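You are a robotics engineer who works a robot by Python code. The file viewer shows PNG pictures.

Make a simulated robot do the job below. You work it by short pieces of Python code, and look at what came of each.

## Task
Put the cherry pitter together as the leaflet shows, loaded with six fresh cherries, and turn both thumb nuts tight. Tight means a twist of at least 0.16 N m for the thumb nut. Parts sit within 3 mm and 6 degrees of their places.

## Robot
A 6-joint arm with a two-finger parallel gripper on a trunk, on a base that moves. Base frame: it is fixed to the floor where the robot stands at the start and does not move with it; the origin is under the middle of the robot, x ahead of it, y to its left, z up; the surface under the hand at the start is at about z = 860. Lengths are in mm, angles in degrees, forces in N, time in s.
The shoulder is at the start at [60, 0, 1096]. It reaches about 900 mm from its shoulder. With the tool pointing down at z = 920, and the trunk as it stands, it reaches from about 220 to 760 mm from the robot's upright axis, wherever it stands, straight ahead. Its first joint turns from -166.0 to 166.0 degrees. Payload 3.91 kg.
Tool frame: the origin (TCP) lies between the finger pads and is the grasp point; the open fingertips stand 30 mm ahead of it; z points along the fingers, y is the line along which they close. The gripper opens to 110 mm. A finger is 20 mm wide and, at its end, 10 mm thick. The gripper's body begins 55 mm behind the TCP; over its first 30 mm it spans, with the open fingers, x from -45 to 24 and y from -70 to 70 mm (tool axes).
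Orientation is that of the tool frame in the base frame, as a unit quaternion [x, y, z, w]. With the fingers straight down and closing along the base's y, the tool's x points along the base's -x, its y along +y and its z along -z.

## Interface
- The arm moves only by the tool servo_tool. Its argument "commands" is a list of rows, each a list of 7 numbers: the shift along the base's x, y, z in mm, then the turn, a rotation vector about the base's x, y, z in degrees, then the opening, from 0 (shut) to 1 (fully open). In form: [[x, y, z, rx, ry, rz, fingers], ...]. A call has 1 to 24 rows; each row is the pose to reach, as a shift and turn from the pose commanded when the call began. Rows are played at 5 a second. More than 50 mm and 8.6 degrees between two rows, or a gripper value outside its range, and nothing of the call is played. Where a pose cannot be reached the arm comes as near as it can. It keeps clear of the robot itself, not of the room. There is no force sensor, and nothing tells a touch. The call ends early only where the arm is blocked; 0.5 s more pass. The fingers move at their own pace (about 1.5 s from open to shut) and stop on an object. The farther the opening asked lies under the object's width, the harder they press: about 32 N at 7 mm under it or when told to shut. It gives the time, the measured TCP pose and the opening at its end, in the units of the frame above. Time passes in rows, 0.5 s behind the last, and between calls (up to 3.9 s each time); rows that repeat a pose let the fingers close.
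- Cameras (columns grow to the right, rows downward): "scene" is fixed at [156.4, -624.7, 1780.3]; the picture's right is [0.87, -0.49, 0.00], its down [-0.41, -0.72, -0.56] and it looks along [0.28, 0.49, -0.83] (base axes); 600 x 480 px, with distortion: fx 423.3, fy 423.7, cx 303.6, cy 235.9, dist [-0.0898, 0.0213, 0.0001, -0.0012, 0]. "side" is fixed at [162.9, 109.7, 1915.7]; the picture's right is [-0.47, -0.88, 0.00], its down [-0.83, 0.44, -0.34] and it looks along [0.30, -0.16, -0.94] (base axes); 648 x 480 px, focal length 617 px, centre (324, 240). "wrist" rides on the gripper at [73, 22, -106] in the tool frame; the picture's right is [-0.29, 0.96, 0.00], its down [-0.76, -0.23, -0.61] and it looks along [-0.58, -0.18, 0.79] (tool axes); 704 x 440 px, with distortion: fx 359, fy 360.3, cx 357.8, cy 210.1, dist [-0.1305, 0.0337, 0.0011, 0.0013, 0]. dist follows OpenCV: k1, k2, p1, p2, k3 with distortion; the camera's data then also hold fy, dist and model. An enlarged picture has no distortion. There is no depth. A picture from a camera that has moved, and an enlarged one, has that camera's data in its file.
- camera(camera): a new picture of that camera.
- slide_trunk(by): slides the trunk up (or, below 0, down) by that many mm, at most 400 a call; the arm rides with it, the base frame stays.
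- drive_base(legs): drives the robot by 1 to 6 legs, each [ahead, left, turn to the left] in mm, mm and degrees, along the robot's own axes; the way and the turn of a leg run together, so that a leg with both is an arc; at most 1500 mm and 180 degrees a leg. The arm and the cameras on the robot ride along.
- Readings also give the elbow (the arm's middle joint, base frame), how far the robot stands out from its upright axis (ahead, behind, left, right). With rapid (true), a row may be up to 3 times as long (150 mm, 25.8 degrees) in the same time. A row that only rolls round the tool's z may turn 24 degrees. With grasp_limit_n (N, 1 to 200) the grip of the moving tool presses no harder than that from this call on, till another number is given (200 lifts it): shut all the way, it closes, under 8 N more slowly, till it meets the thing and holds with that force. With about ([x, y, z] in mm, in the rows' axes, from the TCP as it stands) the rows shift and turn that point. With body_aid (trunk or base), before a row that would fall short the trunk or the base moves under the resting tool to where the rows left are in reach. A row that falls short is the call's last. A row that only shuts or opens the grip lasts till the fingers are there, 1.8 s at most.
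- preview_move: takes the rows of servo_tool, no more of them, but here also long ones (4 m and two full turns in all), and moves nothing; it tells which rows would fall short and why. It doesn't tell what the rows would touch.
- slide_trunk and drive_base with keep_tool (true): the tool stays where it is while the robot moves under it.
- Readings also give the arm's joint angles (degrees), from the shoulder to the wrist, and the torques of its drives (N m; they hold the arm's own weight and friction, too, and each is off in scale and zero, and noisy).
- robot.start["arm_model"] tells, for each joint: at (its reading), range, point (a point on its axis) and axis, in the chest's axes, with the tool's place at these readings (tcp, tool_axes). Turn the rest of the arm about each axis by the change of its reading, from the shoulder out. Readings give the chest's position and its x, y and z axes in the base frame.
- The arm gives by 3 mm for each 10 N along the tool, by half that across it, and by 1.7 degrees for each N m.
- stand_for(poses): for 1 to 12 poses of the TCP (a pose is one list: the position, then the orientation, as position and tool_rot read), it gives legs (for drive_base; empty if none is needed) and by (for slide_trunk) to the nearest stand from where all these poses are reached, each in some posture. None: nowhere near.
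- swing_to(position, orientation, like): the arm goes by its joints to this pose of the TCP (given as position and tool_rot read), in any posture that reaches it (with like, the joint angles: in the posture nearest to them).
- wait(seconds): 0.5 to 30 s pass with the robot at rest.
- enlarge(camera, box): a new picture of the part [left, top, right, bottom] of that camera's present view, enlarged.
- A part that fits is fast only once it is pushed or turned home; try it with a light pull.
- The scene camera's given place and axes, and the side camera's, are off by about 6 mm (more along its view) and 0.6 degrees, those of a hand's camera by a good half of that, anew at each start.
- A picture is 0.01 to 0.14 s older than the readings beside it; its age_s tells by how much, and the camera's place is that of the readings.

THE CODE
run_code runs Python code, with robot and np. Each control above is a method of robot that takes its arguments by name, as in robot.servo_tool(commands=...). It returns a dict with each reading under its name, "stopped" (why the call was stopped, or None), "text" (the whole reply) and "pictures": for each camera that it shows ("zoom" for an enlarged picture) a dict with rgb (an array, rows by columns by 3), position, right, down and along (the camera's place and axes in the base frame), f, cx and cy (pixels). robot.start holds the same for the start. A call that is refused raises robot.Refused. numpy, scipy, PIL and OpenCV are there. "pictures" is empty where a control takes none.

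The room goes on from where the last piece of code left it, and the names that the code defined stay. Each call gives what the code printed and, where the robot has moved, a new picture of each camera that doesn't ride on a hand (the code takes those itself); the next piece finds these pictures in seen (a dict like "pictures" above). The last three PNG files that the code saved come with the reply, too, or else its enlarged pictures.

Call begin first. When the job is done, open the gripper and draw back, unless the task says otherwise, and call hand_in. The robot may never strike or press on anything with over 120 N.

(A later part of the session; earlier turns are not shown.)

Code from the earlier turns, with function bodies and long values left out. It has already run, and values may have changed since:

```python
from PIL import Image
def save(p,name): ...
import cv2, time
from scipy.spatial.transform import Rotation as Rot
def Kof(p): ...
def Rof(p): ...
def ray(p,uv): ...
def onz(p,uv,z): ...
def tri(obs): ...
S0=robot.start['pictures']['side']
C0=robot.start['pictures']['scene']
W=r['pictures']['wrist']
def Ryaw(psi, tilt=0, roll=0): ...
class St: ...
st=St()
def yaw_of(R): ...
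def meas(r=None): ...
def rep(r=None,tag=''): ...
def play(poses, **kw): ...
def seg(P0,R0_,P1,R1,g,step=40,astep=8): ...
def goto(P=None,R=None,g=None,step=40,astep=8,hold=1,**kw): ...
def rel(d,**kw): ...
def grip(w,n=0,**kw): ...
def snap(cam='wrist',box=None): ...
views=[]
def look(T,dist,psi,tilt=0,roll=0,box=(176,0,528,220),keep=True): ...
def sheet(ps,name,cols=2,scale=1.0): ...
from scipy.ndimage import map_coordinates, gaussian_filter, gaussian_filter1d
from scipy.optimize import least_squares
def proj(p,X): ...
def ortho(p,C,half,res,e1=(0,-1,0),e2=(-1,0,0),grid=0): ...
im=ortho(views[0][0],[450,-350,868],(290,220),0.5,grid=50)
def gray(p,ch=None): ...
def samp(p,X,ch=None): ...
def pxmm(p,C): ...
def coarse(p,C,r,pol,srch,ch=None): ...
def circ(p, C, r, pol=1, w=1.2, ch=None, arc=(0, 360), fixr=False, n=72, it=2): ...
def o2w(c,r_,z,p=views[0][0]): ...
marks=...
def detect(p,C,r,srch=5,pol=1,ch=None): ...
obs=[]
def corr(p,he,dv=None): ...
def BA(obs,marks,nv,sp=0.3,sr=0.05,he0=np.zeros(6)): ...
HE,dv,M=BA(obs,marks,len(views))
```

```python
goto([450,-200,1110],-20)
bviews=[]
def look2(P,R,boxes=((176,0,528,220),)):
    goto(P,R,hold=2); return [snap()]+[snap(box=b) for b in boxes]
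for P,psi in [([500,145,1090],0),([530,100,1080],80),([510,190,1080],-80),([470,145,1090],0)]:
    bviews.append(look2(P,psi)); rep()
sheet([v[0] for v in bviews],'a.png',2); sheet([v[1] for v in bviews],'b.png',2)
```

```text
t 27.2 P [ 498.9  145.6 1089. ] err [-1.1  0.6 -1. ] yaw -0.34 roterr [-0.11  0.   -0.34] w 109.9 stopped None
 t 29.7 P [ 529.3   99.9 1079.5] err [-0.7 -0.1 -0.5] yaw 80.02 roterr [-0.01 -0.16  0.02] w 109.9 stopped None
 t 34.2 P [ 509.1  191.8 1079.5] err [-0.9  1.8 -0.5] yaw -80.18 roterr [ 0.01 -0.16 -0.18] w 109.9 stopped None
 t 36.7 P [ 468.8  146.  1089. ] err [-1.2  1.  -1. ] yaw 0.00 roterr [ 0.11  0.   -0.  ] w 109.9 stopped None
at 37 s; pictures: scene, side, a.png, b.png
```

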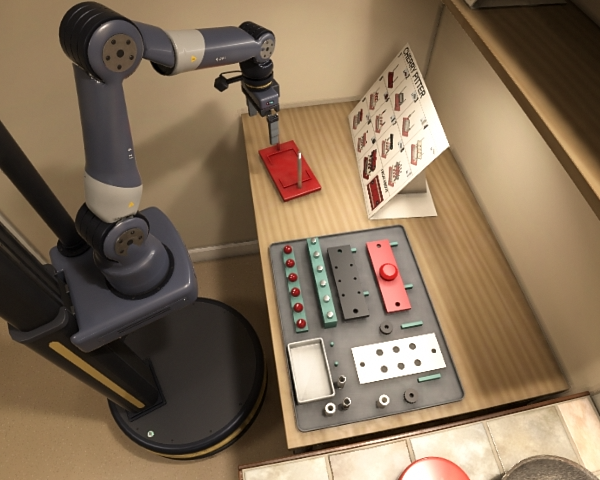

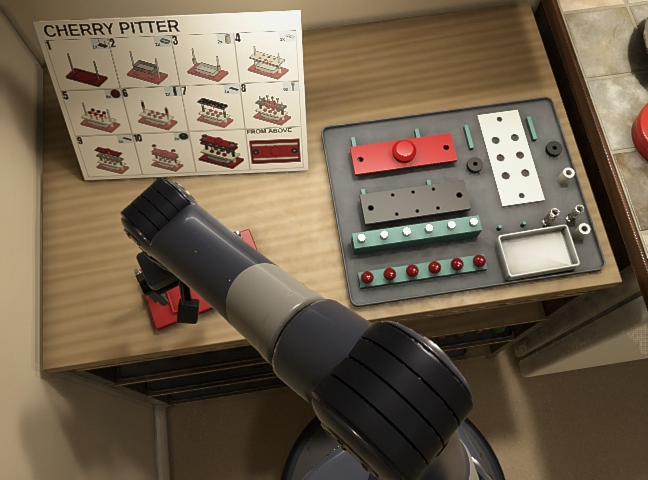

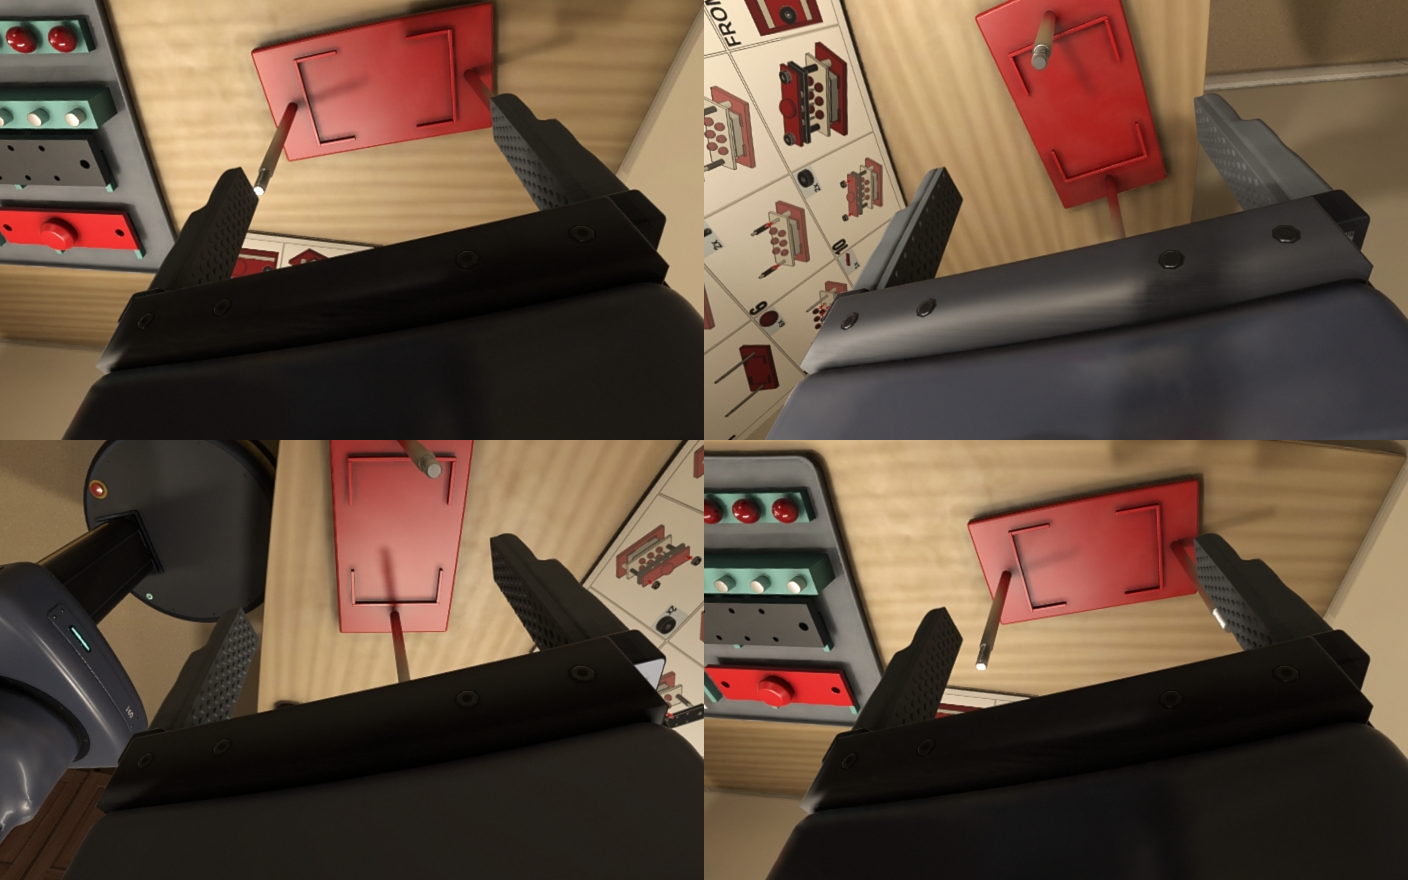

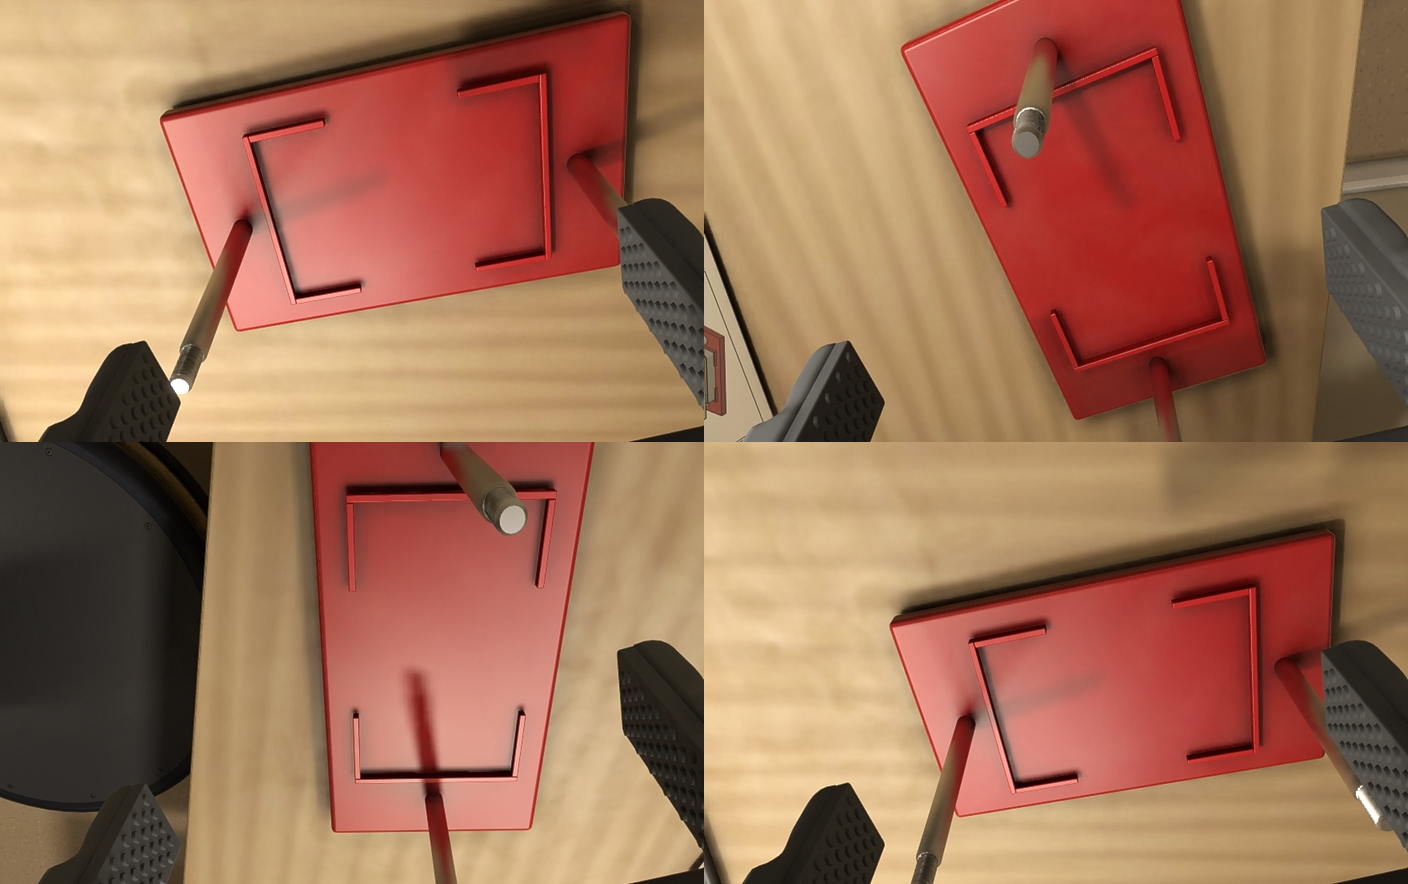

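```python
def C_(p): return corr(p,HE) if p.get('cam')=='wrist' else corr(p,FIX.get(p.get('cam'),np.zeros(6)))
FIX={}
B=[C_(v[1]) for v in bviews]
print('postR',tri([(B[0],(180,385)),(B[1],(323,143))]))
print('ridge nearR',tri([(B[0],(246,137)),(B[1],(453,52)),(B[2],(358,337)),(B[3],(268,200))]))
print('ridge farR',tri([(B[0],(295,301)),(B[1],(267,129)),(B[2],(516,335)),(B[3],(312,350))]))
print('ridge nearL',tri([(B[0],(544,77)),(B[1],(523,321)),(B[2],(350,56)),(B[3],(549,148))]))
print('ridge farL',tri([(B[0],(548,258)),(B[1],(374,368)),(B[2],(554,53)),(B[3],(553,308))]))
print('corner nearR',tri([(B[0],(161,118)),(B[2],(333,389)),(B[3],(187,183))]))
print('corner farR',tri([(B[0],(237,331)),(B[1],(198,50)),(B[2],(531,387)),(B[3],(255,375))]))
sheet([ortho(b,[540,155,875],(125,80),0.35,grid=20) for b in B],'a.png',2)
```

```text
postR (array([ 529.5 ,   69.37, 1011.42]), [0.79, 0.79])
ridge nearR (array([489.66,  89.  , 878.29]), [0.51, 1.5, 1.95, 1.0])
ridge farR (array([572.75,  80.85, 878.8 ]), [0.41, 1.69, 1.39, 0.79])
ridge nearL (array([503.78, 219.69, 879.31]), [1.12, 1.42, 1.27, 0.77])
ridge farL (array([585.54, 210.91, 879.78]), [1.34, 1.68, 1.29, 1.23])
corner nearR (array([472.31,  53.79, 872.52]), [0.36, 0.71, 0.71])
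corner farR (array([582.89,  42.38, 873.14]), [0.54, 1.27, 1.29, 0.74])
at 37 s; pictures: a.png
```

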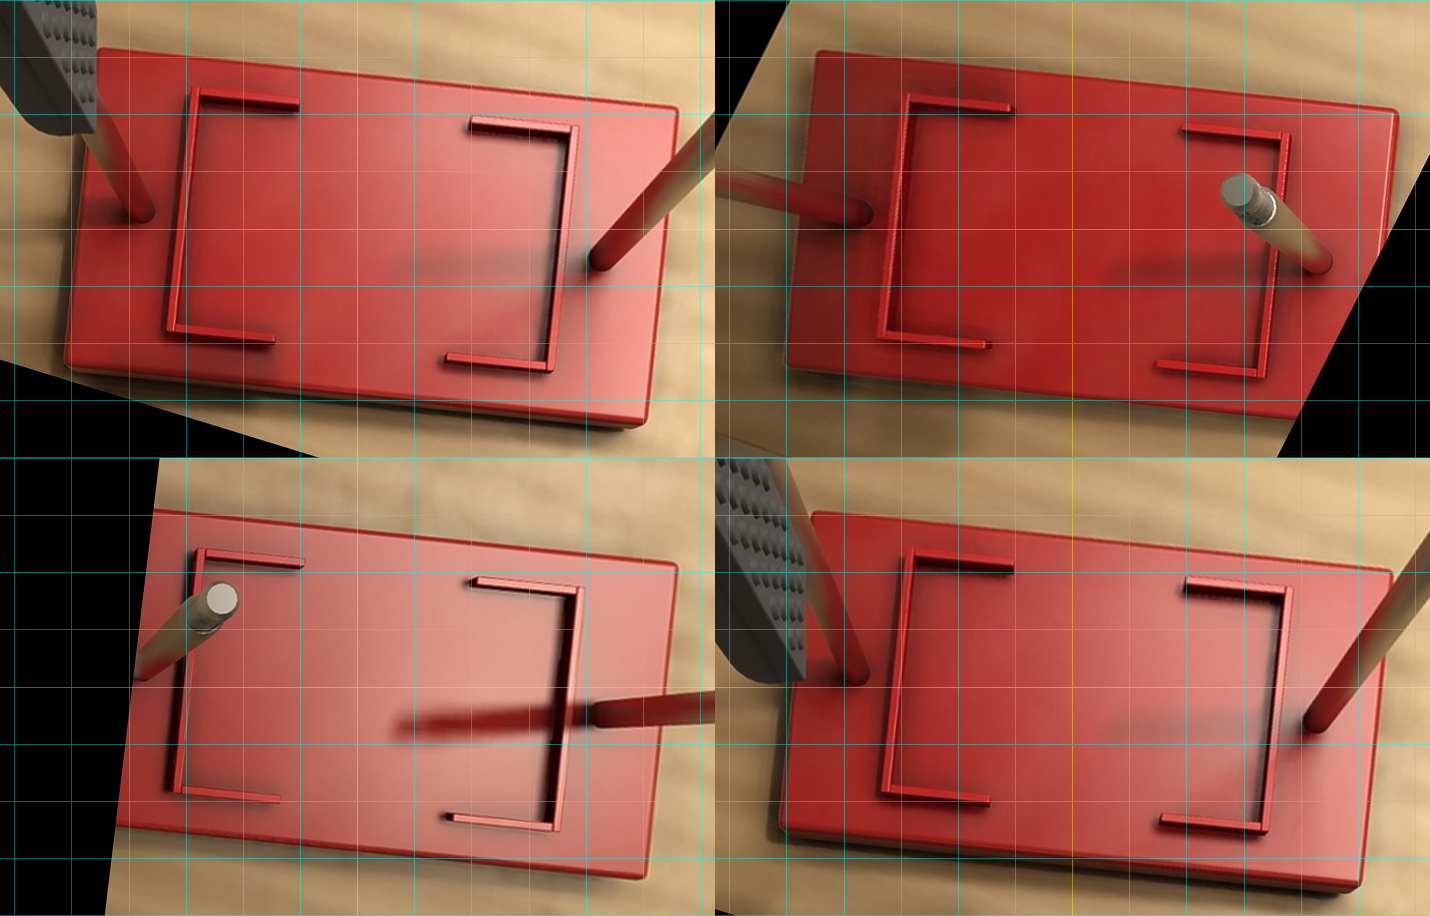

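```python
goto([400,-100,1150],-20)
def zbox(p,X,half_mm,asp=None):
    uv=proj(p,X); s=pxmm(p,X)*half_mm; h,w=p['rgb'].shape[:2]
    hx=s*w/h; b=np.array([uv[0]-hx,uv[1]-s,uv[0]+hx,uv[1]+s])
    b[[0,2]]+=max(0,-b[0])-max(0,b[2]-w); b[[1,3]]+=max(0,-b[1])-max(0,b[3]-h)
    return np.clip(b,0,[w,h,w,h])
S0=dict(S0);C0=dict(C0);S0['cam']='side';C0['cam']='scene'
def zoom(cam,X,half):
    if cam=='wrist':
        p=C_(snap())
    else: p=C_(S0 if cam=='side' else C0)
    return C_(snap(cam,zbox(p,X,half)))
sc=[snap('scene',zbox(C0,X,h)) for X,h in [([483,-458,871],110),([530,-270,885],120),([538,150,940],130)]]
sd=[snap('side',zbox(S0,X,h)) for X,h in [([538,150,940],90)]]
goto([350,50,1180],-20)
sd+=[snap('side',zbox(S0,X,h)) for X,h in [([483,-458,871],110),([530,-270,885],110)]]
sheet(sc+sd,'a.png',3)
```

```text
at 41 s; pictures: scene, side, a.png
```

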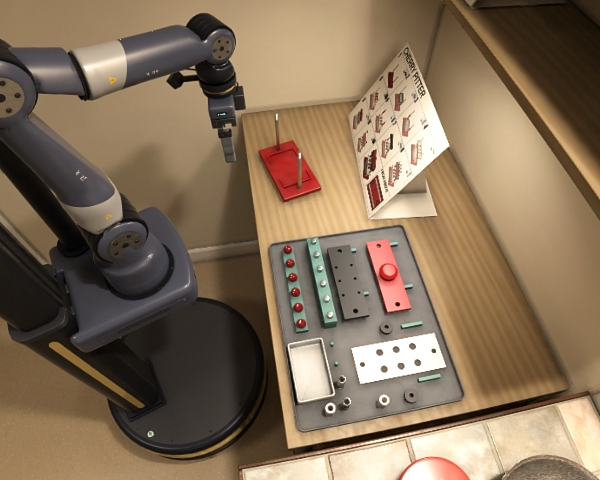

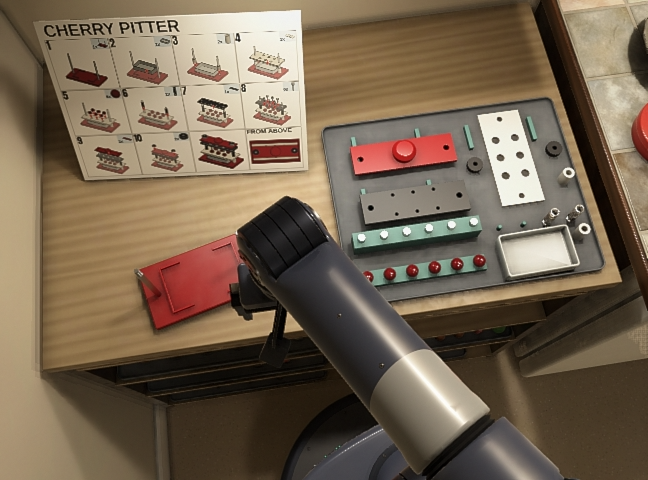

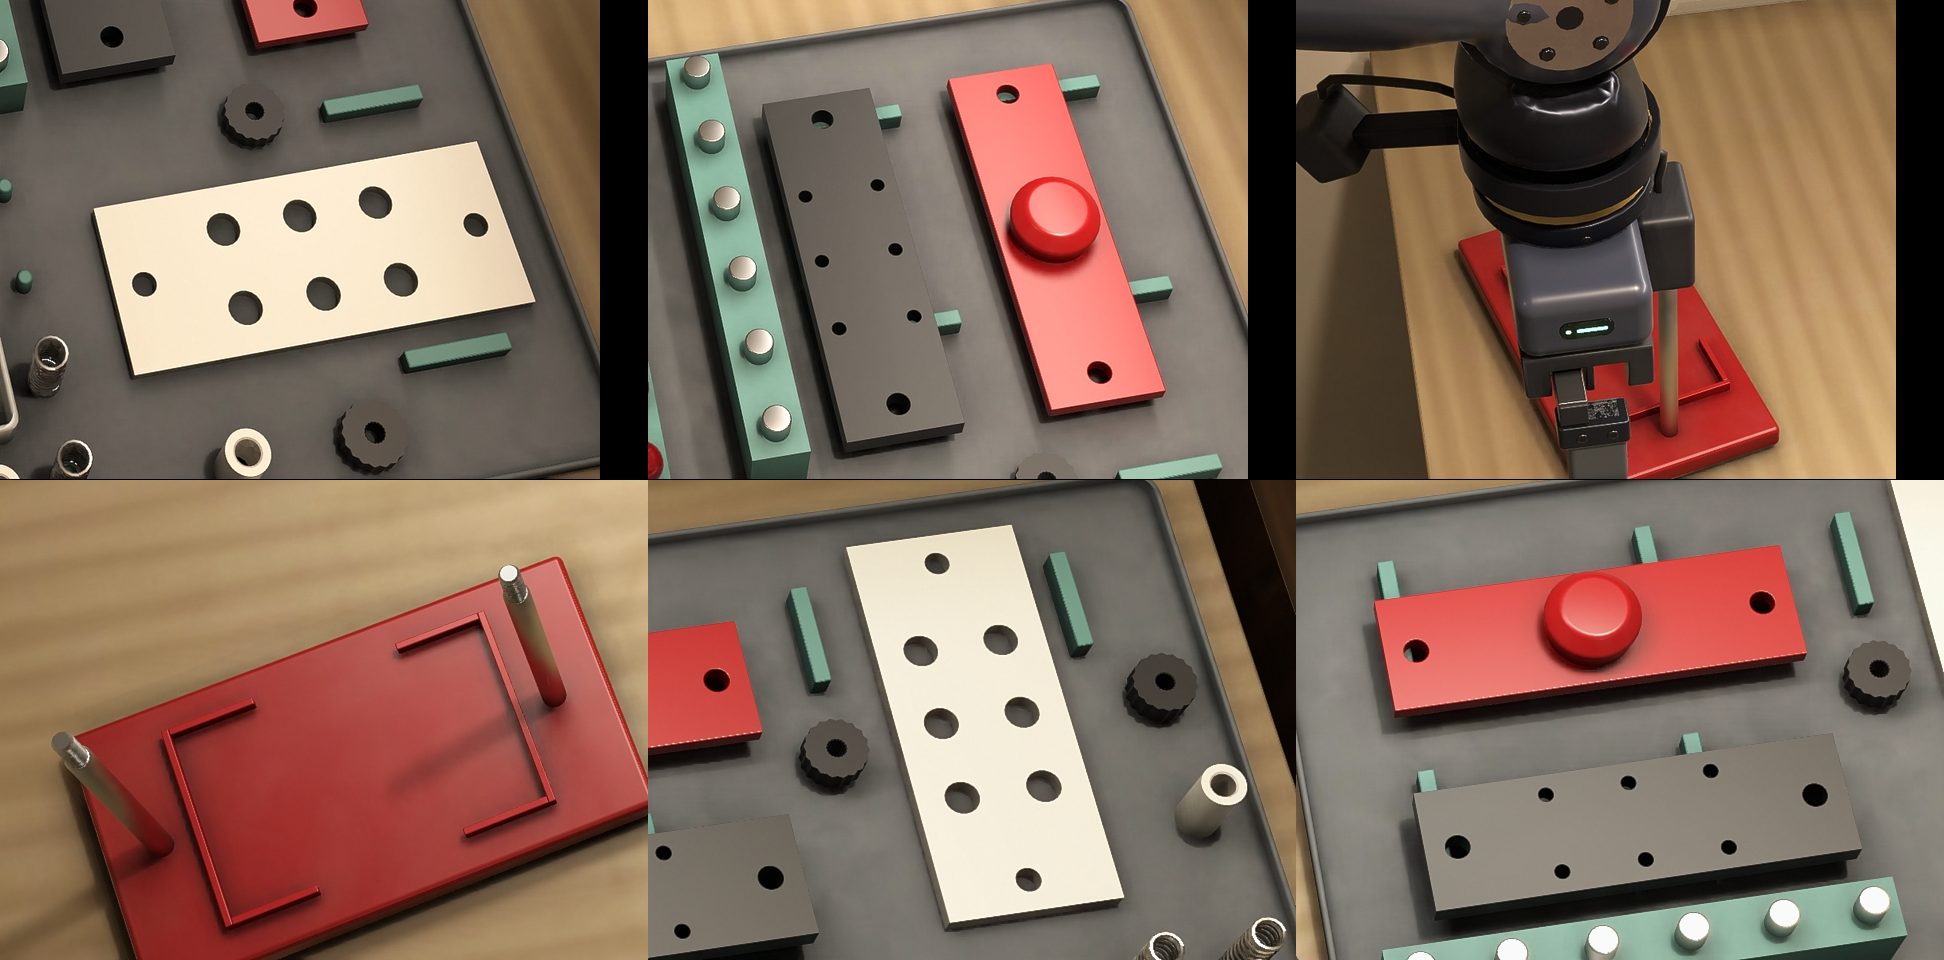

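```python
goto([330,-150,1180],-20)
sc[2]=snap('scene',zbox(C0,[538,150,940],130)); sd[0]=snap('side',zbox(S0,[538,150,940],100))
sheet([sc[2],sd[0]],'a.png',2)
fobs={'scene':[],'side':[]}
for cam,ps in (('scene',sc[:2]),('side',sd[1:])):
    for p in ps:
        for n,C in M.items():
            f=detect(p,C,marks[n][1]+(0.4 if marks[n][1]>7 else 0),14,ch=0 if n[0]=='r' else None)
            if f: fobs[cam].append((p,n,proj(p,f['C']))); print(cam,n,f['C']-C,round(f['r'],2))
```

```text
scene w0 [  2.78 -11.95   0.  ] 5.81
scene w1 [  1.81 -10.95   0.  ] 8.0
scene w2 [  1.08 -10.56   0.  ] 7.98
scene w3 [  0.35 -10.17   0.  ] 7.99
scene w4 [  1.45 -11.55   0.  ] 8.01
scene w5 [  0.7  -11.19   0.  ] 8.0
scene w6 [ -0.09 -10.86   0.  ] 8.0
scene w7 [ -0.7  -10.11   0.  ] 5.8
scene b0 [ 0.98 -7.95  0.  ] 5.73
scene r0 [ 2.89 -9.07  0.  ] 5.96
scene r1 [ 5.37 -5.85  0.  ] 5.94
scene b0 [ 0.94 -8.07  0.  ] 5.74
scene b1 [ 1.87 -7.39  0.  ] 3.52
scene b2 [ 2.3  -6.65  0.  ] 3.53
scene b3 [ 2.81 -5.91  0.  ] 3.53
scene b4 [ 1.1  -7.02  0.  ] 3.52
scene b5 [ 1.55 -6.27  0.  ] 3.53
scene b6 [ 2.   -5.54  0.  ] 3.52
side w0 [ 0.49 -4.67  0.  ] 5.73
side w1 [-0.56 -3.8   0.  ] 7.92
side w2 [-1.31 -3.45  0.  ] 7.93
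side w3 [-2.07 -3.1   0.  ] 7.92
side w4 [-0.81 -4.54  0.  ] 7.93
side w5 [-1.59 -4.19  0.  ] 7.93
side w6 [-2.39 -3.82  0.  ] 7.95
side w7 [-3.1  -3.04  0.  ] 5.73
side r0 [ 0.26 -1.88  0.  ] 5.84
side b0 [-1.77 -0.93  0.  ] 5.69
side b1 [-1.   -0.23  0.  ] 3.49
side b4 [-1.76  0.16  0.  ] 3.5
side r0 [ 0.29 -1.86  0.  ] 5.84
side r1 [2.24 1.5  0.  ] 5.88
side b0 [-1.73 -0.92  0.  ] 5.68
side b1 [-0.96 -0.23  0.  ] 3.48
side b2 [-0.66  0.59  0.  ] 3.49
side b3 [-0.3   1.41  0.  ] 3.51
side b4 [-1.74  0.18  0.  ] 3.49
side b5 [-1.39  0.93  0.  ] 3.49
side b6 [-1.06  1.69  0.  ] 3.49
at 43 s; pictures: scene, side, a.png
```

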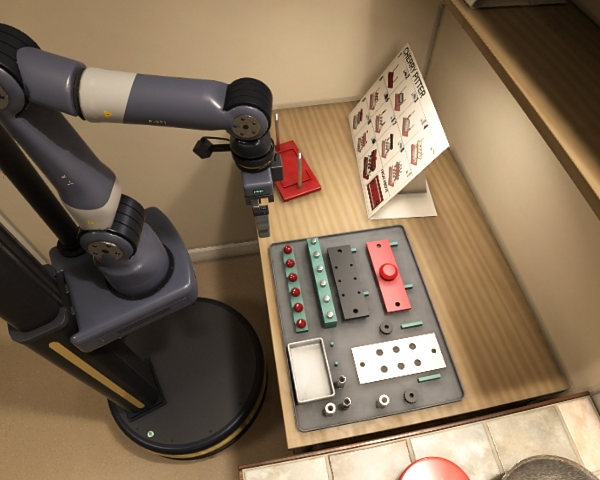

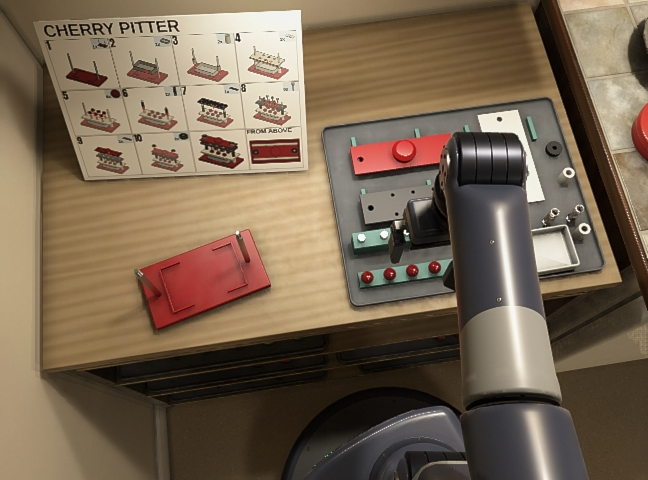

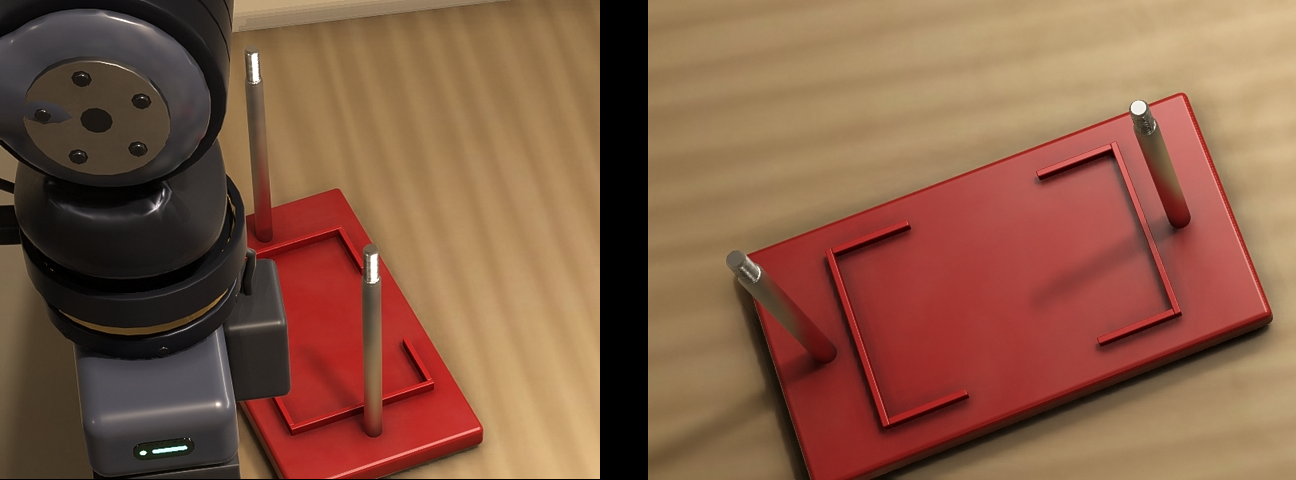

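```python
allobs=[(o[0],o[1],o[2],o[3],0.2) for o in obs]
nv=len(views)
man={'pR':[(0,(180,385)),(1,(323,143)),('c',(371,249)),('s',(490,107))],
'pL':[(2,(512,77)),('c',(251,52)),('s',(88,258))],
'nR':[(0,(246,137)),(1,(453,52)),(2,(358,337)),(3,(268,200)),('c',(291,429)),('s',(528,311))],
'fR':[(0,(295,301)),(1,(267,129)),(2,(516,335)),(3,(312,350)),('c',(431,381)),('s',(466,147))],
'nL':[(0,(544,77)),(1,(523,321)),(2,(350,56)),(3,(549,148)),('s',(238,424))],
'fL':[(0,(548,258)),(1,(374,368)),(2,(554,53)),(3,(553,308)),('c',(338,229)),('s',(182,253))]}
for n,l in man.items():
    for k,uv in l:
        if k=='c': allobs.append((-1,sc[2],n,uv,1.))
        elif k=='s': allobs.append((-1,sd[0],n,uv,1.))
        else: allobs.append((nv+k,bviews[k][1],n,uv,1.))
for cam in fobs:
    for p,n,uv in fobs[cam]: allobs.append((-1,p,n,uv,0.2))
def BA2(ob,nv,sp=0.7,sr=0.06):
    names=sorted({o[2] for o in ob}); names=[n for n in names if sum(o[2]==n for o in ob)>1]; ob=[o for o in ob if o[2] in names]
    X0=np.array([tri([(C_(o[1]),o[3]) for o in ob if o[2]==n])[0] for n in names])
    groups={}
    for o in ob: groups.setdefault(id(o[1]),[]).append(o)
    def f(x):
        he={'wrist':x[:6],'scene':x[6:12],'side':x[12:18]};dv=x[18:18+6*nv].reshape(nv,6);X=x[18+6*nv:].reshape(-1,3);res=[]
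        for g in groups.values():
            q=corr(g[0][1],he[g[0][1]['cam']],dv[g[0][0]] if g[0][0]>=0 else None)
            res.append(((proj(q,X[[names.index(o[2]) for o in g]])-np.array([o[3] for o in g]))/np.array([o[4] for o in g])[:,None]).ravel())
        sp_=[np.linalg.norm(X[names.index(a)]-X[names.index(b)])-160 for a,b in [('w0','w7'),('r0','r1'),('pR','pL')]]
        return np.concatenate(res+[(dv[:,:3]/sr).ravel(),(dv[:,3:]/sp).ravel(),x[:3]/0.3,x[3:6]/3,x[6:9]/0.6,x[9:12]/7,x[12:15]/0.6,x[15:18]/7,np.array(sp_)/0.3,[(X[names.index('pR')][2]-X[names.index('pL')][2])/0.2]])
    o=least_squares(f,np.r_[HE,np.zeros(12+6*nv),X0.ravel()],loss='soft_l1')
    x=o.x; cov=np.linalg.inv(o.jac.T@o.jac)
    print('he',x[:18].reshape(3,6),'sd',np.sqrt(np.diag(cov))[:18].reshape(3,6),'rms',np.sqrt(np.mean(o.fun[:2*len(ob)]**2)))
    return x[:18].reshape(3,6),x[18:18+6*nv].reshape(nv,6),dict(zip(names,x[18+6*nv:].reshape(-1,3)))
H3,dv,M=BA2(allobs,nv+4)
HE=H3[0];FIX={'scene':H3[1],'side':H3[2]}
print(dv)
for n in M: print(n,M[n])
```

```text
he [[-0.13 -0.14 -0.16 -2.46  2.53 -2.36]
 [-0.11 -0.41 -0.05  1.62 -7.01  4.11]
 [-0.07 -0.01 -0.07 -0.88 -1.92  2.43]] sd [[0.05 0.05 0.06 0.35 1.01 1.28]
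 [0.09 0.09 0.07 1.69 1.82 1.99]
 [0.07 0.07 0.07 1.43 1.42 2.1 ]] rms 0.5637095753501807
[[-0.01 -0.01  0.06 -0.13  0.12  0.46]
 [ 0.13  0.03 -0.   -0.82  1.59  0.62]
 [ 0.03  0.    0.01  0.1   0.48  0.35]
 [ 0.    0.02 -0.03 -0.94 -0.4  -0.08]
 [-0.01 -0.04  0.03  0.33  0.93  0.49]
 [-0.15 -0.02 -0.04  0.17 -1.02  0.35]
 [-0.01  0.03  0.07 -0.16  1.12  0.14]
 [ 0.04 -0.07 -0.05  1.46  0.32 -1.06]
 [ 0.05 -0.    0.01  0.1   0.11 -1.45]
 [-0.01 -0.02 -0.06  0.24 -0.24 -0.31]
 [-0.04  0.02  0.02 -0.4  -0.62 -0.49]
 [ 0.   -0.01  0.01  0.7  -0.06  0.07]
 [ 0.02  0.04 -0.02 -1.49 -0.68  0.01]
 [-0.02 -0.   -0.01  0.31 -1.07 -0.09]]
b0 [ 456.66 -325.71  887.27]
b1 [ 489.07 -290.43  887.24]
b2 [ 501.56 -254.56  887.26]
b3 [ 514.01 -218.71  887.3 ]
b4 [ 453.19 -277.94  887.31]
b5 [ 465.68 -242.09  887.3 ]
b6 [ 478.2  -206.22  887.3 ]
fL [585.34 210.67 881.67]
fR [572.28  79.4  881.33]
nL [502.92 219.52 881.69]
nR [488.69  87.88 881.03]
pL [ 545.76  229.95 1013.92]
pR [ 529.72   67.99 1013.94]
r0 [ 552.58 -358.57  882.98]
r1 [ 606.55 -203.83  882.93]
w0 [ 560.61 -487.8   870.98]
w1 [ 525.56 -455.33  870.99]
w2 [ 489.71 -442.75  871.05]
w3 [ 453.89 -430.17  871.05]
w4 [ 512.95 -491.2   870.93]
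w5 [ 477.12 -478.61  870.95]
w6 [ 441.32 -466.02  871.04]
w7 [ 406.11 -433.52  871.12]
at 43 s; pictures: none, as the robot has not moved
```

```python
import inspect
def BA2(ob,nv,sp=0.7,sr=0.06):
    names=sorted({o[2] for o in ob}); names=[n for n in names if sum(o[2]==n for o in ob)>1]; ob=[o for o in ob if o[2] in names]
    X0=np.array([tri([(C_(o[1]),o[3]) for o in ob if o[2]==n])[0] for n in names])
    groups={}
    for o in ob: groups.setdefault(id(o[1]),[]).append(o)
    def f(x):
        he={'wrist':x[:6],'scene':x[6:12],'side':x[12:18]};dv=x[18:18+6*nv].reshape(nv,6);X=x[18+6*nv:].reshape(-1,3);res=[]
        for g in groups.values():
            q=corr(g[0][1],he[g[0][1]['cam']],dv[g[0][0]] if g[0][0]>=0 else None)
            res.append(((proj(q,X[[names.index(o[2]) for o in g]])-np.array([o[3] for o in g]))/np.array([o[4] for o in g])[:,None]).ravel())
        s=np.array([np.linalg.norm(X[names.index(a)]-X[names.index(b)]) for a,b in [('w0','w7'),('r0','r1'),('pR','pL')]])
        return np.concatenate(res+[(dv[:,:3]/sr).ravel(),(dv[:,3:]/sp).ravel(),x[:3]/0.3,x[3:6]/3,x[6:9]/0.6,x[9:12]/7,x[12:15]/0.6,x[15:18]/7,(s[1:]-s[0])/0.2,[(X[names.index('pR')][2]-X[names.index('pL')][2])/0.2]])
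    o=least_squares(f,np.r_[HE,FIX['scene'],FIX['side'],np.zeros(6*nv),X0.ravel()],loss='soft_l1',f_scale=2)
    x=o.x; cov=np.linalg.inv(o.jac.T@o.jac)
    print('he',x[:18].reshape(3,6),'sd',np.sqrt(np.diag(cov))[:18].reshape(3,6),'rms',np.sqrt(np.mean(o.fun[:2*len(ob)]**2)))
    return x[:18].reshape(3,6),x[18:18+6*nv].reshape(nv,6),dict(zip(names,x[18+6*nv:].reshape(-1,3)))
H3,dv,M=BA2(allobs,nv+4)
HE=H3[0];FIX={'scene':H3[1],'side':H3[2]}
print(dv)
for n in M: print(n,M[n])
print(np.linalg.norm(M['w0']-M['w7']),np.linalg.norm(M['pR']-M['pL']))
# look at the fingertips
z=snap('wrist',[200,60,560,285]); save(z,'a.png')
grip(20); z2=snap('wrist',[280,90,460,200]); save(z2,'b.png'); rep()
```

```text
he [[-0.16 -0.14 -0.15 -2.42  2.71 -3.03]
 [-0.12 -0.37 -0.05  0.99 -7.42  1.83]
 [-0.07 -0.   -0.06 -1.36 -1.81 -0.05]] sd [[0.04 0.05 0.05 0.31 0.76 0.96]
 [0.08 0.08 0.06 1.51 1.54 1.5 ]
 [0.06 0.06 0.06 1.25 1.26 1.55]] rms 0.5563793866675995
[[-0.02 -0.02  0.05 -0.15 -0.18  0.46]
 [ 0.11  0.04 -0.   -0.8   1.32  0.62]
 [ 0.01  0.    0.01  0.14  0.19  0.32]
 [-0.    0.03 -0.03 -0.96 -0.68 -0.06]
 [-0.   -0.03  0.03  0.33  0.62  0.54]
 [-0.15 -0.02 -0.03  0.13 -1.33  0.4 ]
 [-0.01  0.04  0.06 -0.15  0.8   0.19]
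 [ 0.04 -0.07 -0.05  1.44  0.05 -1.06]
 [ 0.06 -0.01  0.01  0.09 -0.16 -1.44]
 [-0.02 -0.03 -0.06  0.25 -0.48 -0.3 ]
 [-0.02  0.02  0.03 -0.4  -0.21 -0.29]
 [ 0.02 -0.02  0.    0.91  0.16  0.1 ]
 [ 0.    0.05 -0.03 -1.17  0.36  0.02]
 [-0.01 -0.   -0.01  0.33 -0.49 -0.06]]
b0 [ 456.65 -325.99  887.38]
b1 [ 489.14 -290.64  887.36]
b2 [ 501.66 -254.7   887.37]
b3 [ 514.15 -218.77  887.43]
b4 [ 453.18 -278.12  887.42]
b5 [ 465.71 -242.19  887.4 ]
b6 [ 478.26 -206.25  887.41]
fL [585.9  211.52 881.42]
fR [572.62  79.84 881.22]
nL [503.21 220.44 881.3 ]
nR [488.87  88.32 880.97]
pL [ 546.18  231.28 1014.31]
pR [ 529.85   68.07 1014.35]
r0 [ 552.78 -358.95  883.11]
r1 [ 606.91 -203.88  883.05]
w0 [ 560.8  -488.48  871.07]
w1 [ 525.67 -455.92  871.11]
w2 [ 489.74 -443.3   871.17]
w3 [ 453.85 -430.69  871.14]
w4 [ 513.02 -491.86  871.03]
w5 [ 477.12 -479.23  871.05]
w6 [ 441.24 -466.61  871.14]
w7 [ 405.95 -434.03  871.23]
164.14614129732368 164.02533930066755
 t 44.1 P [ 327.2 -149.  1179.4] err [-2.8  1.  -0.6] yaw -20.04 roterr [-0.09  0.13 -0.04] w 19.9 stopped None
at 44 s; pictures: scene, side, a.png, b.png
```

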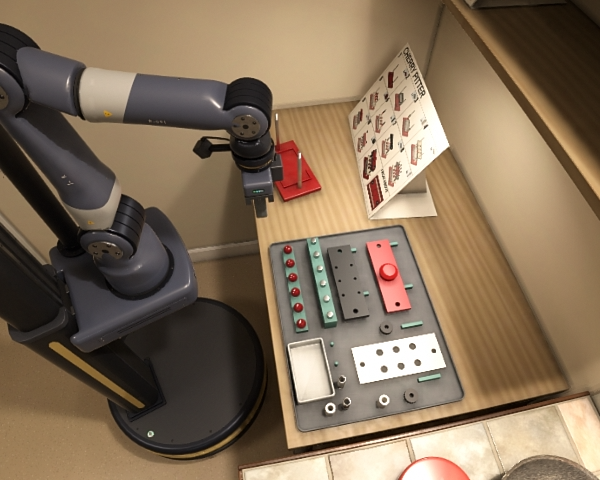

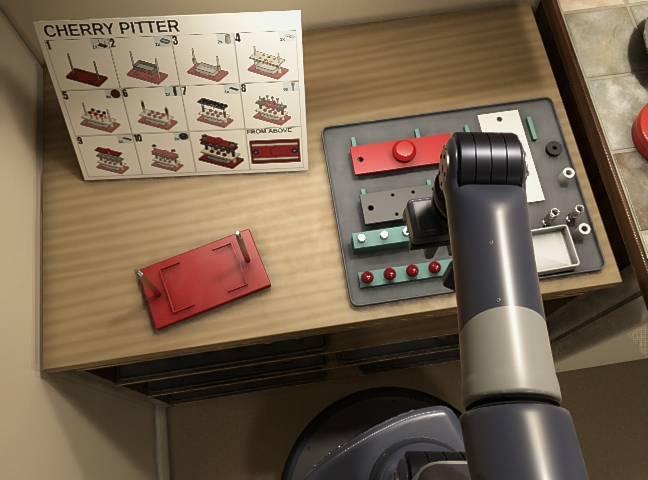

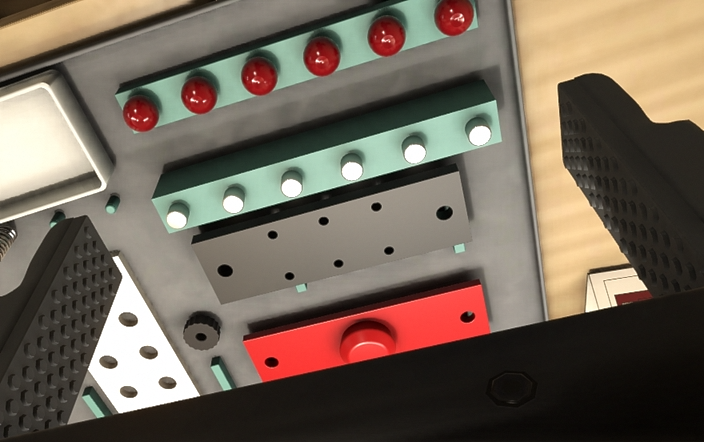

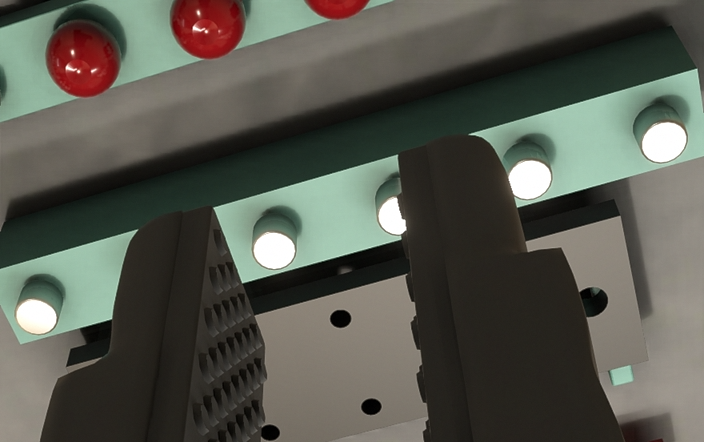

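```python
Rc_nom=np.array([[-0.29,0.96,0],[-0.76,-0.23,-0.61],[-0.58,-0.18,0.79]]).T
p0=robot.start['pictures']['wrist'] if 'wrist' in robot.start['pictures'] else W
# nominal camera in the tool frame, averaged over the views
Rs=[];ts=[]
for a,b in views+bviews:
    Rs.append(Rot.from_matrix(a['tR'].inv().as_matrix()@Rof(a))); ts.append(a['tR'].inv().apply(a['position']-a['tP']))
RcT=Rot.concatenate(Rs).mean().as_matrix(); tcT=np.mean(ts,0); print(np.round(RcT.T*100,2),tcT,np.std(ts,0))
def T_(p):
    q=dict(p); q['position']=tcT; q['right'],q['down'],q['along']=RcT.T; return corr(q,HE)
def onplane(p,uv,n,d):
    o,v=ray(p,uv); n=np.array(n,float); return o+v*(d-o@n)/(v@n)
for p,uv,y in [(z,(87,216),-54.95),(z,(121,273),-54.95),(z,(558,83),54.95),(z,(563,162),54.95),(z2,(213,207),-9.95),(z2,(399,153),9.95)]:
    print(uv,onplane(T_(p),uv,[0,1,0],y),onplane(T_(p),uv,[0,0,1],30))
print(T_(z)['position'])
goto([330,-100,1180],-20,g=1)
sA=zoom('side',[310,-460,885],90); cA=zoom('scene',[310,-460,885],90)
sB=zoom('side',[440,-530,885],90); cB=zoom('scene',[440,-530,885],90)
sheet([sA,cA,sB,cB],'a.png',2)
```

```text
[[-29.02  95.7   -0.03]
 [-75.95 -23.05 -60.83]
 [-58.22 -17.63  79.37]] [  72.44   22.16 -105.85] [0.69 0.79 0.74]
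(87, 216) [  9.85 -54.95  27.77] [  8.83 -56.16  30.  ]
(121, 273) [ -8.   -54.95  28.12] [ -9.1  -55.97  30.  ]
(558, 83) [11.28 54.95 25.69] [ 9.32 56.07 30.  ]
(563, 162) [-7.65 54.95 26.27] [-9.86 55.91 30.  ]
(213, 207) [10.56 -9.95 26.42] [  8.92 -10.73  30.  ]
(399, 153) [ 2.89  9.95 43.85] [ 9.19 10.83 30.  ]
[  72.85   19.75 -109.91]
at 45 s; pictures: scene, side, a.png
```

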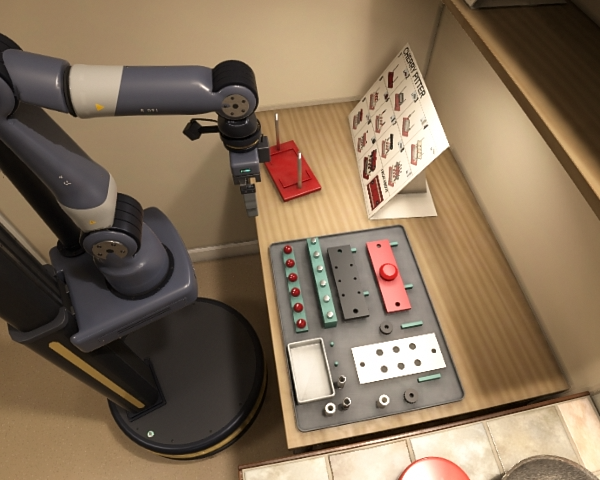

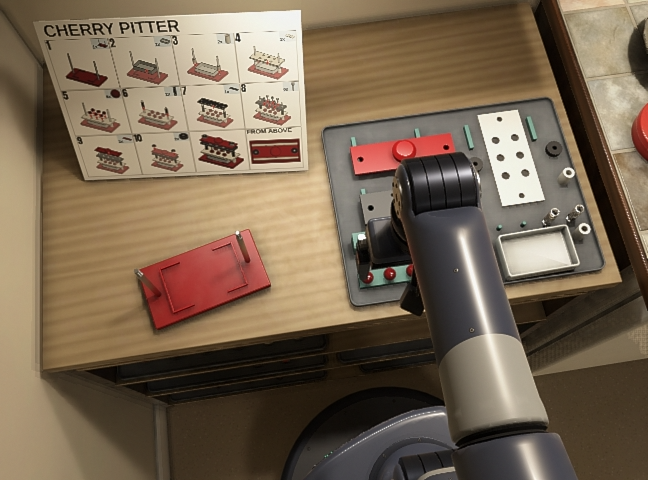

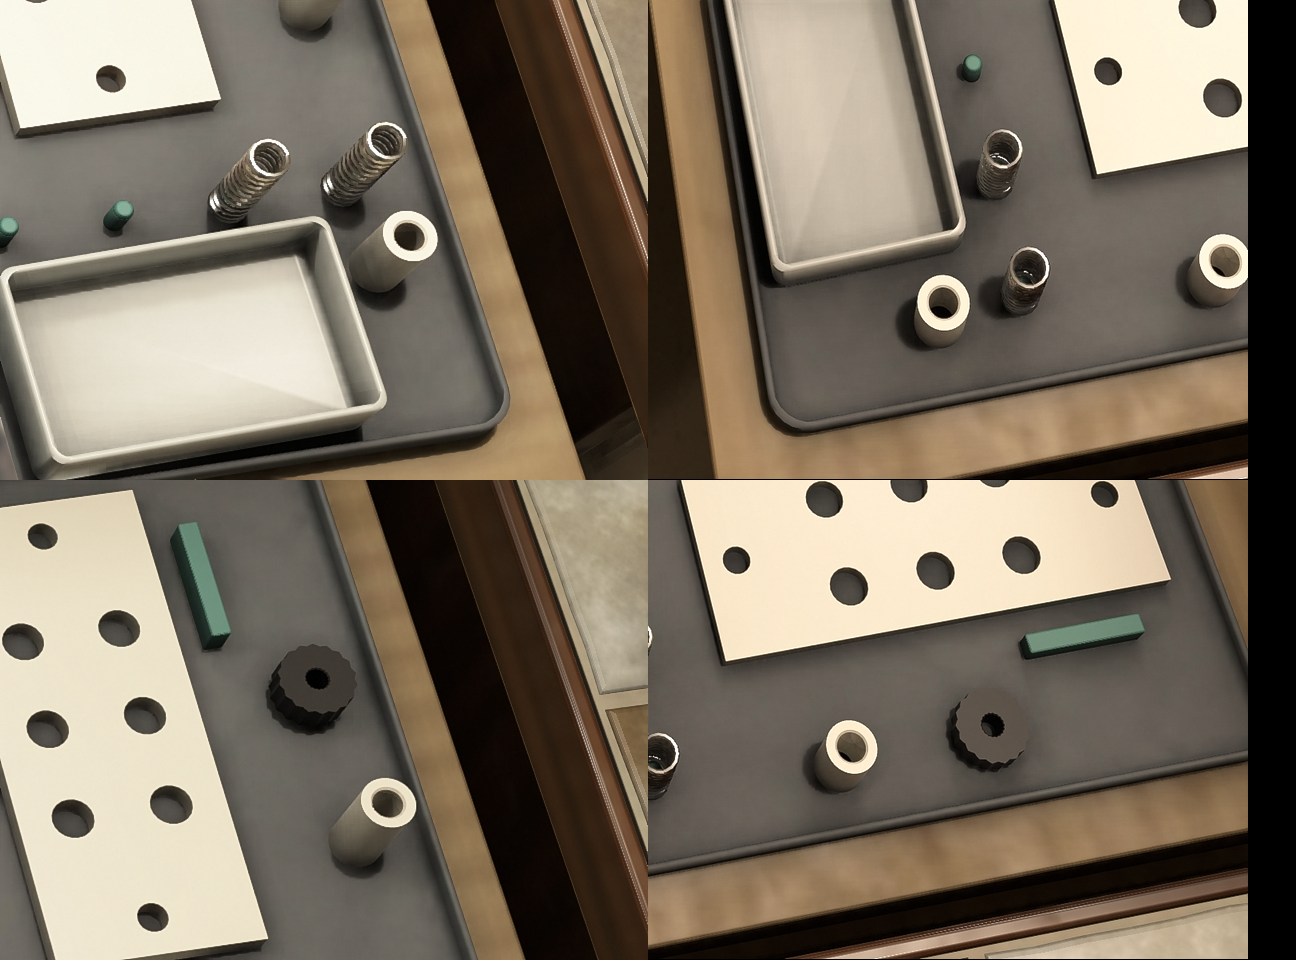

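```python
def toolpose(p):
    # tool pose implied by an (uncorrected) wrist picture's camera data
    R=Rof(p)@RcT.T; u,_,vt=np.linalg.svd(R); R=u@vt
    return np.array(p['position'])-R@tcT, Rot.from_matrix(R)
print(np.array([a['tR'].inv().apply(a['position']-a['tP']) for a,b in views+bviews]))
goto([330,-200,1100],-20); rep()
for k in range(3):
    a=snap(); print(toolpose(a)[0]); st.last=robot.wait(seconds=0.5); rep()
def t2(a,b,p=sA,q=cA,o=(0,0)): return tri([(p,(a[0],a[1]-o[1])),(q,(b[0]-648,b[1]-o[1]))])
print('spacer1',t2((410,235),(943,302)))
print('spring1',t2((269,158),(1002,149)));print('spring2',t2((386,141),(1028,267)))
print('spacer2',t2((388,802),(851,746),sB,cB,(0,480)));print('nut2',t2((316,678),(992,724),sB,cB,(0,480)))
print('tray',t2((322,221),(961,233)),t2((382,404),(780,271)))
print('white corner',t2((219,100),(1097,174)))
```

```text
[[  72.84   22.94 -105.41]
 [  73.01   20.02 -104.81]
 [  73.35   21.61 -105.76]
 [  73.     22.93 -105.78]
 [  72.12   21.74 -106.25]
 [  72.11   22.34 -105.7 ]
 [  71.86   21.85 -104.42]
 [  73.25   22.05 -107.08]
 [  72.98   22.62 -106.86]
 [  72.91   22.58 -106.91]
 [  71.04   23.06 -106.15]
 [  71.9    21.27 -105.88]
 [  71.4    22.7  -105.35]
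 [  72.4    22.51 -105.56]]
 t 46.7 P [ 328.8 -199.1 1099. ] err [-1.2  0.9 -1. ] yaw -19.92 roterr [0.   0.   0.08] w 110.0 stopped None
[ 329.92 -199.25 1099.35]
 t 47.2 P [ 328.9 -199.  1099.1] err [-1.1  1.  -0.9] yaw -19.92 roterr [0.   0.   0.08] w 110.0 stopped None
[ 329.99 -199.09 1099.39]
 t 47.7 P [ 328.9 -199.  1099.2] err [-1.1  1.  -0.8] yaw -19.92 roterr [0.   0.   0.08] w 110.0 stopped None
[ 330.  -199.1 1099.5]
 t 48.2 P [ 328.9 -199.  1099.1] err [-1.1  1.  -0.9] yaw -19.92 roterr [0.   0.   0.08] w 110.0 stopped None
spacer1 (array([ 294.34, -482.43,  897.63]), [0.01, 0.01])
spring1 (array([ 342.29, -447.25,  910.3 ]), [0.07, 0.07])
spring2 (array([ 327.32, -489.54,  910.47]), [0.1, 0.1])
spacer2 (array([ 397.36, -522.92,  897.47]), [0.0, 0.0])
nut2 (array([ 457.4 , -541.86,  877.88]), [0.07, 0.07])
tray (array([ 315.65, -462.39,  887.61]), [0.2, 0.2]) (array([ 246.31, -439.64,  886.77]), [0.01, 0.01])
white corner (array([ 378.89, -466.82,  869.86]), [0.17, 0.17])
at 48 s; pictures: scene, side
```

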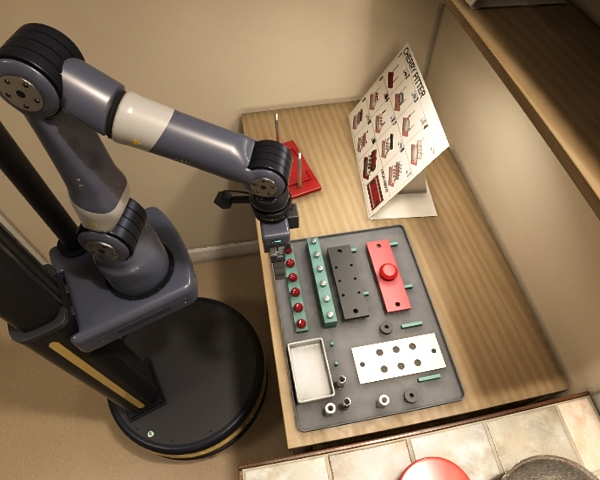

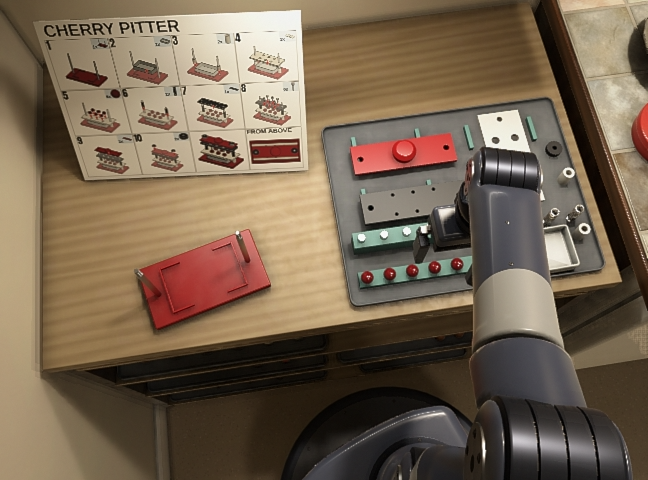

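```python
_t=T_(W); RcC=Rof(_t); tcC=_t['position']
def tool_from(q):
    R=Rof(q)@RcC.T; return q['position']-R@tcC, Rot.from_matrix(R)
cm=[]
for psi,tilt,roll,d in [(-20,0,0,170),(25,0,0,170),(70,0,0,170),(-20,20,0,170),(-20,-20,0,190),(-20,0,20,190),(-20,0,-20,190),(-65,0,0,170),(-110,0,0,170),(-155,0,0,170)]:
    R=Ryaw(psi,tilt,roll); cm.append((np.array([470,-330,865])-R.apply([0,0,d]),R))
cm+=[(np.array(P,float),Ryaw(psi)) for P,psi in [([500,145,1090],0),([530,100,1080],80),([510,190,1080],-80),([470,145,1090],0)]]
E=[]
for i,v in enumerate(views+bviews):
    P,R=tool_from(corr(v[0],HE,dv[i])); e=np.r_[P-cm[i][0],(R*cm[i][1].inv()).as_rotvec(degrees=True),P-v[0]['tP'],(R*v[0]['tR'].inv()).as_rotvec(degrees=True)]; E.append(e)
E=np.array(E);print(E);print(E.mean(0));print(E.std(0))
```

```text
[[ 0.75 -1.13 -3.27 -0.2   0.1  -0.16 -0.25  0.67  0.03  0.01 -0.05 -0.01]
 [-0.18  0.63 -0.68 -0.13  0.11  0.3  -0.18 -0.97 -0.28  0.04 -0.09  0.01]
 [ 0.13  0.9  -0.2  -0.15  0.39  0.28  0.13 -1.1  -0.   -0.11  0.14 -0.02]
 [-0.51  1.13 -0.42 -0.18 -0.05  0.05 -0.97  0.14  0.13 -0.05 -0.07  0.02]
 [-0.01  1.26 -1.52  0.05  0.01  0.08  0.32  0.28  0.92  0.03  0.01  0.07]
 [-0.52 -0.68 -1.54  0.22  0.05  0.06  0.55 -0.84  0.3   0.1  -0.04 -0.08]
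 [-0.65  1.33 -1.01 -0.18 -0.06 -0.02  0.18 -0.31 -0.87 -0.07 -0.07 -0.03]
 [ 0.78  0.79 -0.89  0.01  0.   -0.02  0.88  0.39  0.41 -0.15 -0.03 -0.08]
 [ 0.53  0.87 -1.43  0.23  0.17 -0.12  0.53 -0.03 -0.23 -0.02  0.13  0.09]
 [ 0.14  0.24 -0.61  0.15 -0.05 -0.24  0.94 -0.56  0.69  0.04 -0.08 -0.06]
 [-0.22  1.07 -1.04 -0.27  0.1  -0.29  0.88  0.47 -0.04 -0.16  0.1   0.06]
 [ 0.89  0.22 -0.61 -0.12 -0.03  0.03  1.59  0.32 -0.11 -0.1   0.13  0.01]
 [-1.13  1.32 -1.06  0.08 -0.13 -0.07 -0.23 -0.48 -0.56  0.07  0.03  0.11]
 [-0.79  0.86 -1.32  0.11 -0.03 -0.03  0.41 -0.14 -0.32 -0.   -0.03 -0.03]]
[-0.06  0.63 -1.11 -0.03  0.04 -0.01  0.34 -0.15  0.01 -0.03  0.01  0.  ]
[0.61 0.71 0.72 0.16 0.13 0.16 0.62 0.55 0.46 0.08 0.08 0.06]
at 48 s; pictures: none, as the robot has not moved
```

```python
u_=np.array([0.944,-0.331,0]);u_/=np.linalg.norm(u_); v_=np.array([-u_[1],u_[0],0]); PSI_M=np.degrees(np.arctan2(u_[1],u_[0])); print(PSI_M)
goto([330,-100,1180],-20)
sA=zoom('side',[310,-400,885],80); cA=zoom('scene',[310,-400,885],80)
goto([302,-395,1000],70.7,hold=2); rep()
w=C_(snap()); wz=C_(snap(box=(150,0,560,256)))
sheet([ortho(p,[302,-395,887.3],(100,75),0.3,-v_,-u_,grid=10) for p in (sA,cA,wz)]+[w],'a.png',2)
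```

```text
-19.322482379055995
 t 53.0 P [ 303.4 -392.7 1000. ] err [1.4 2.3 0. ] yaw 70.78 roterr [ 0.16 -0.03  0.08] w 110.0 stopped None
at 53 s; pictures: scene, side, a.png
```

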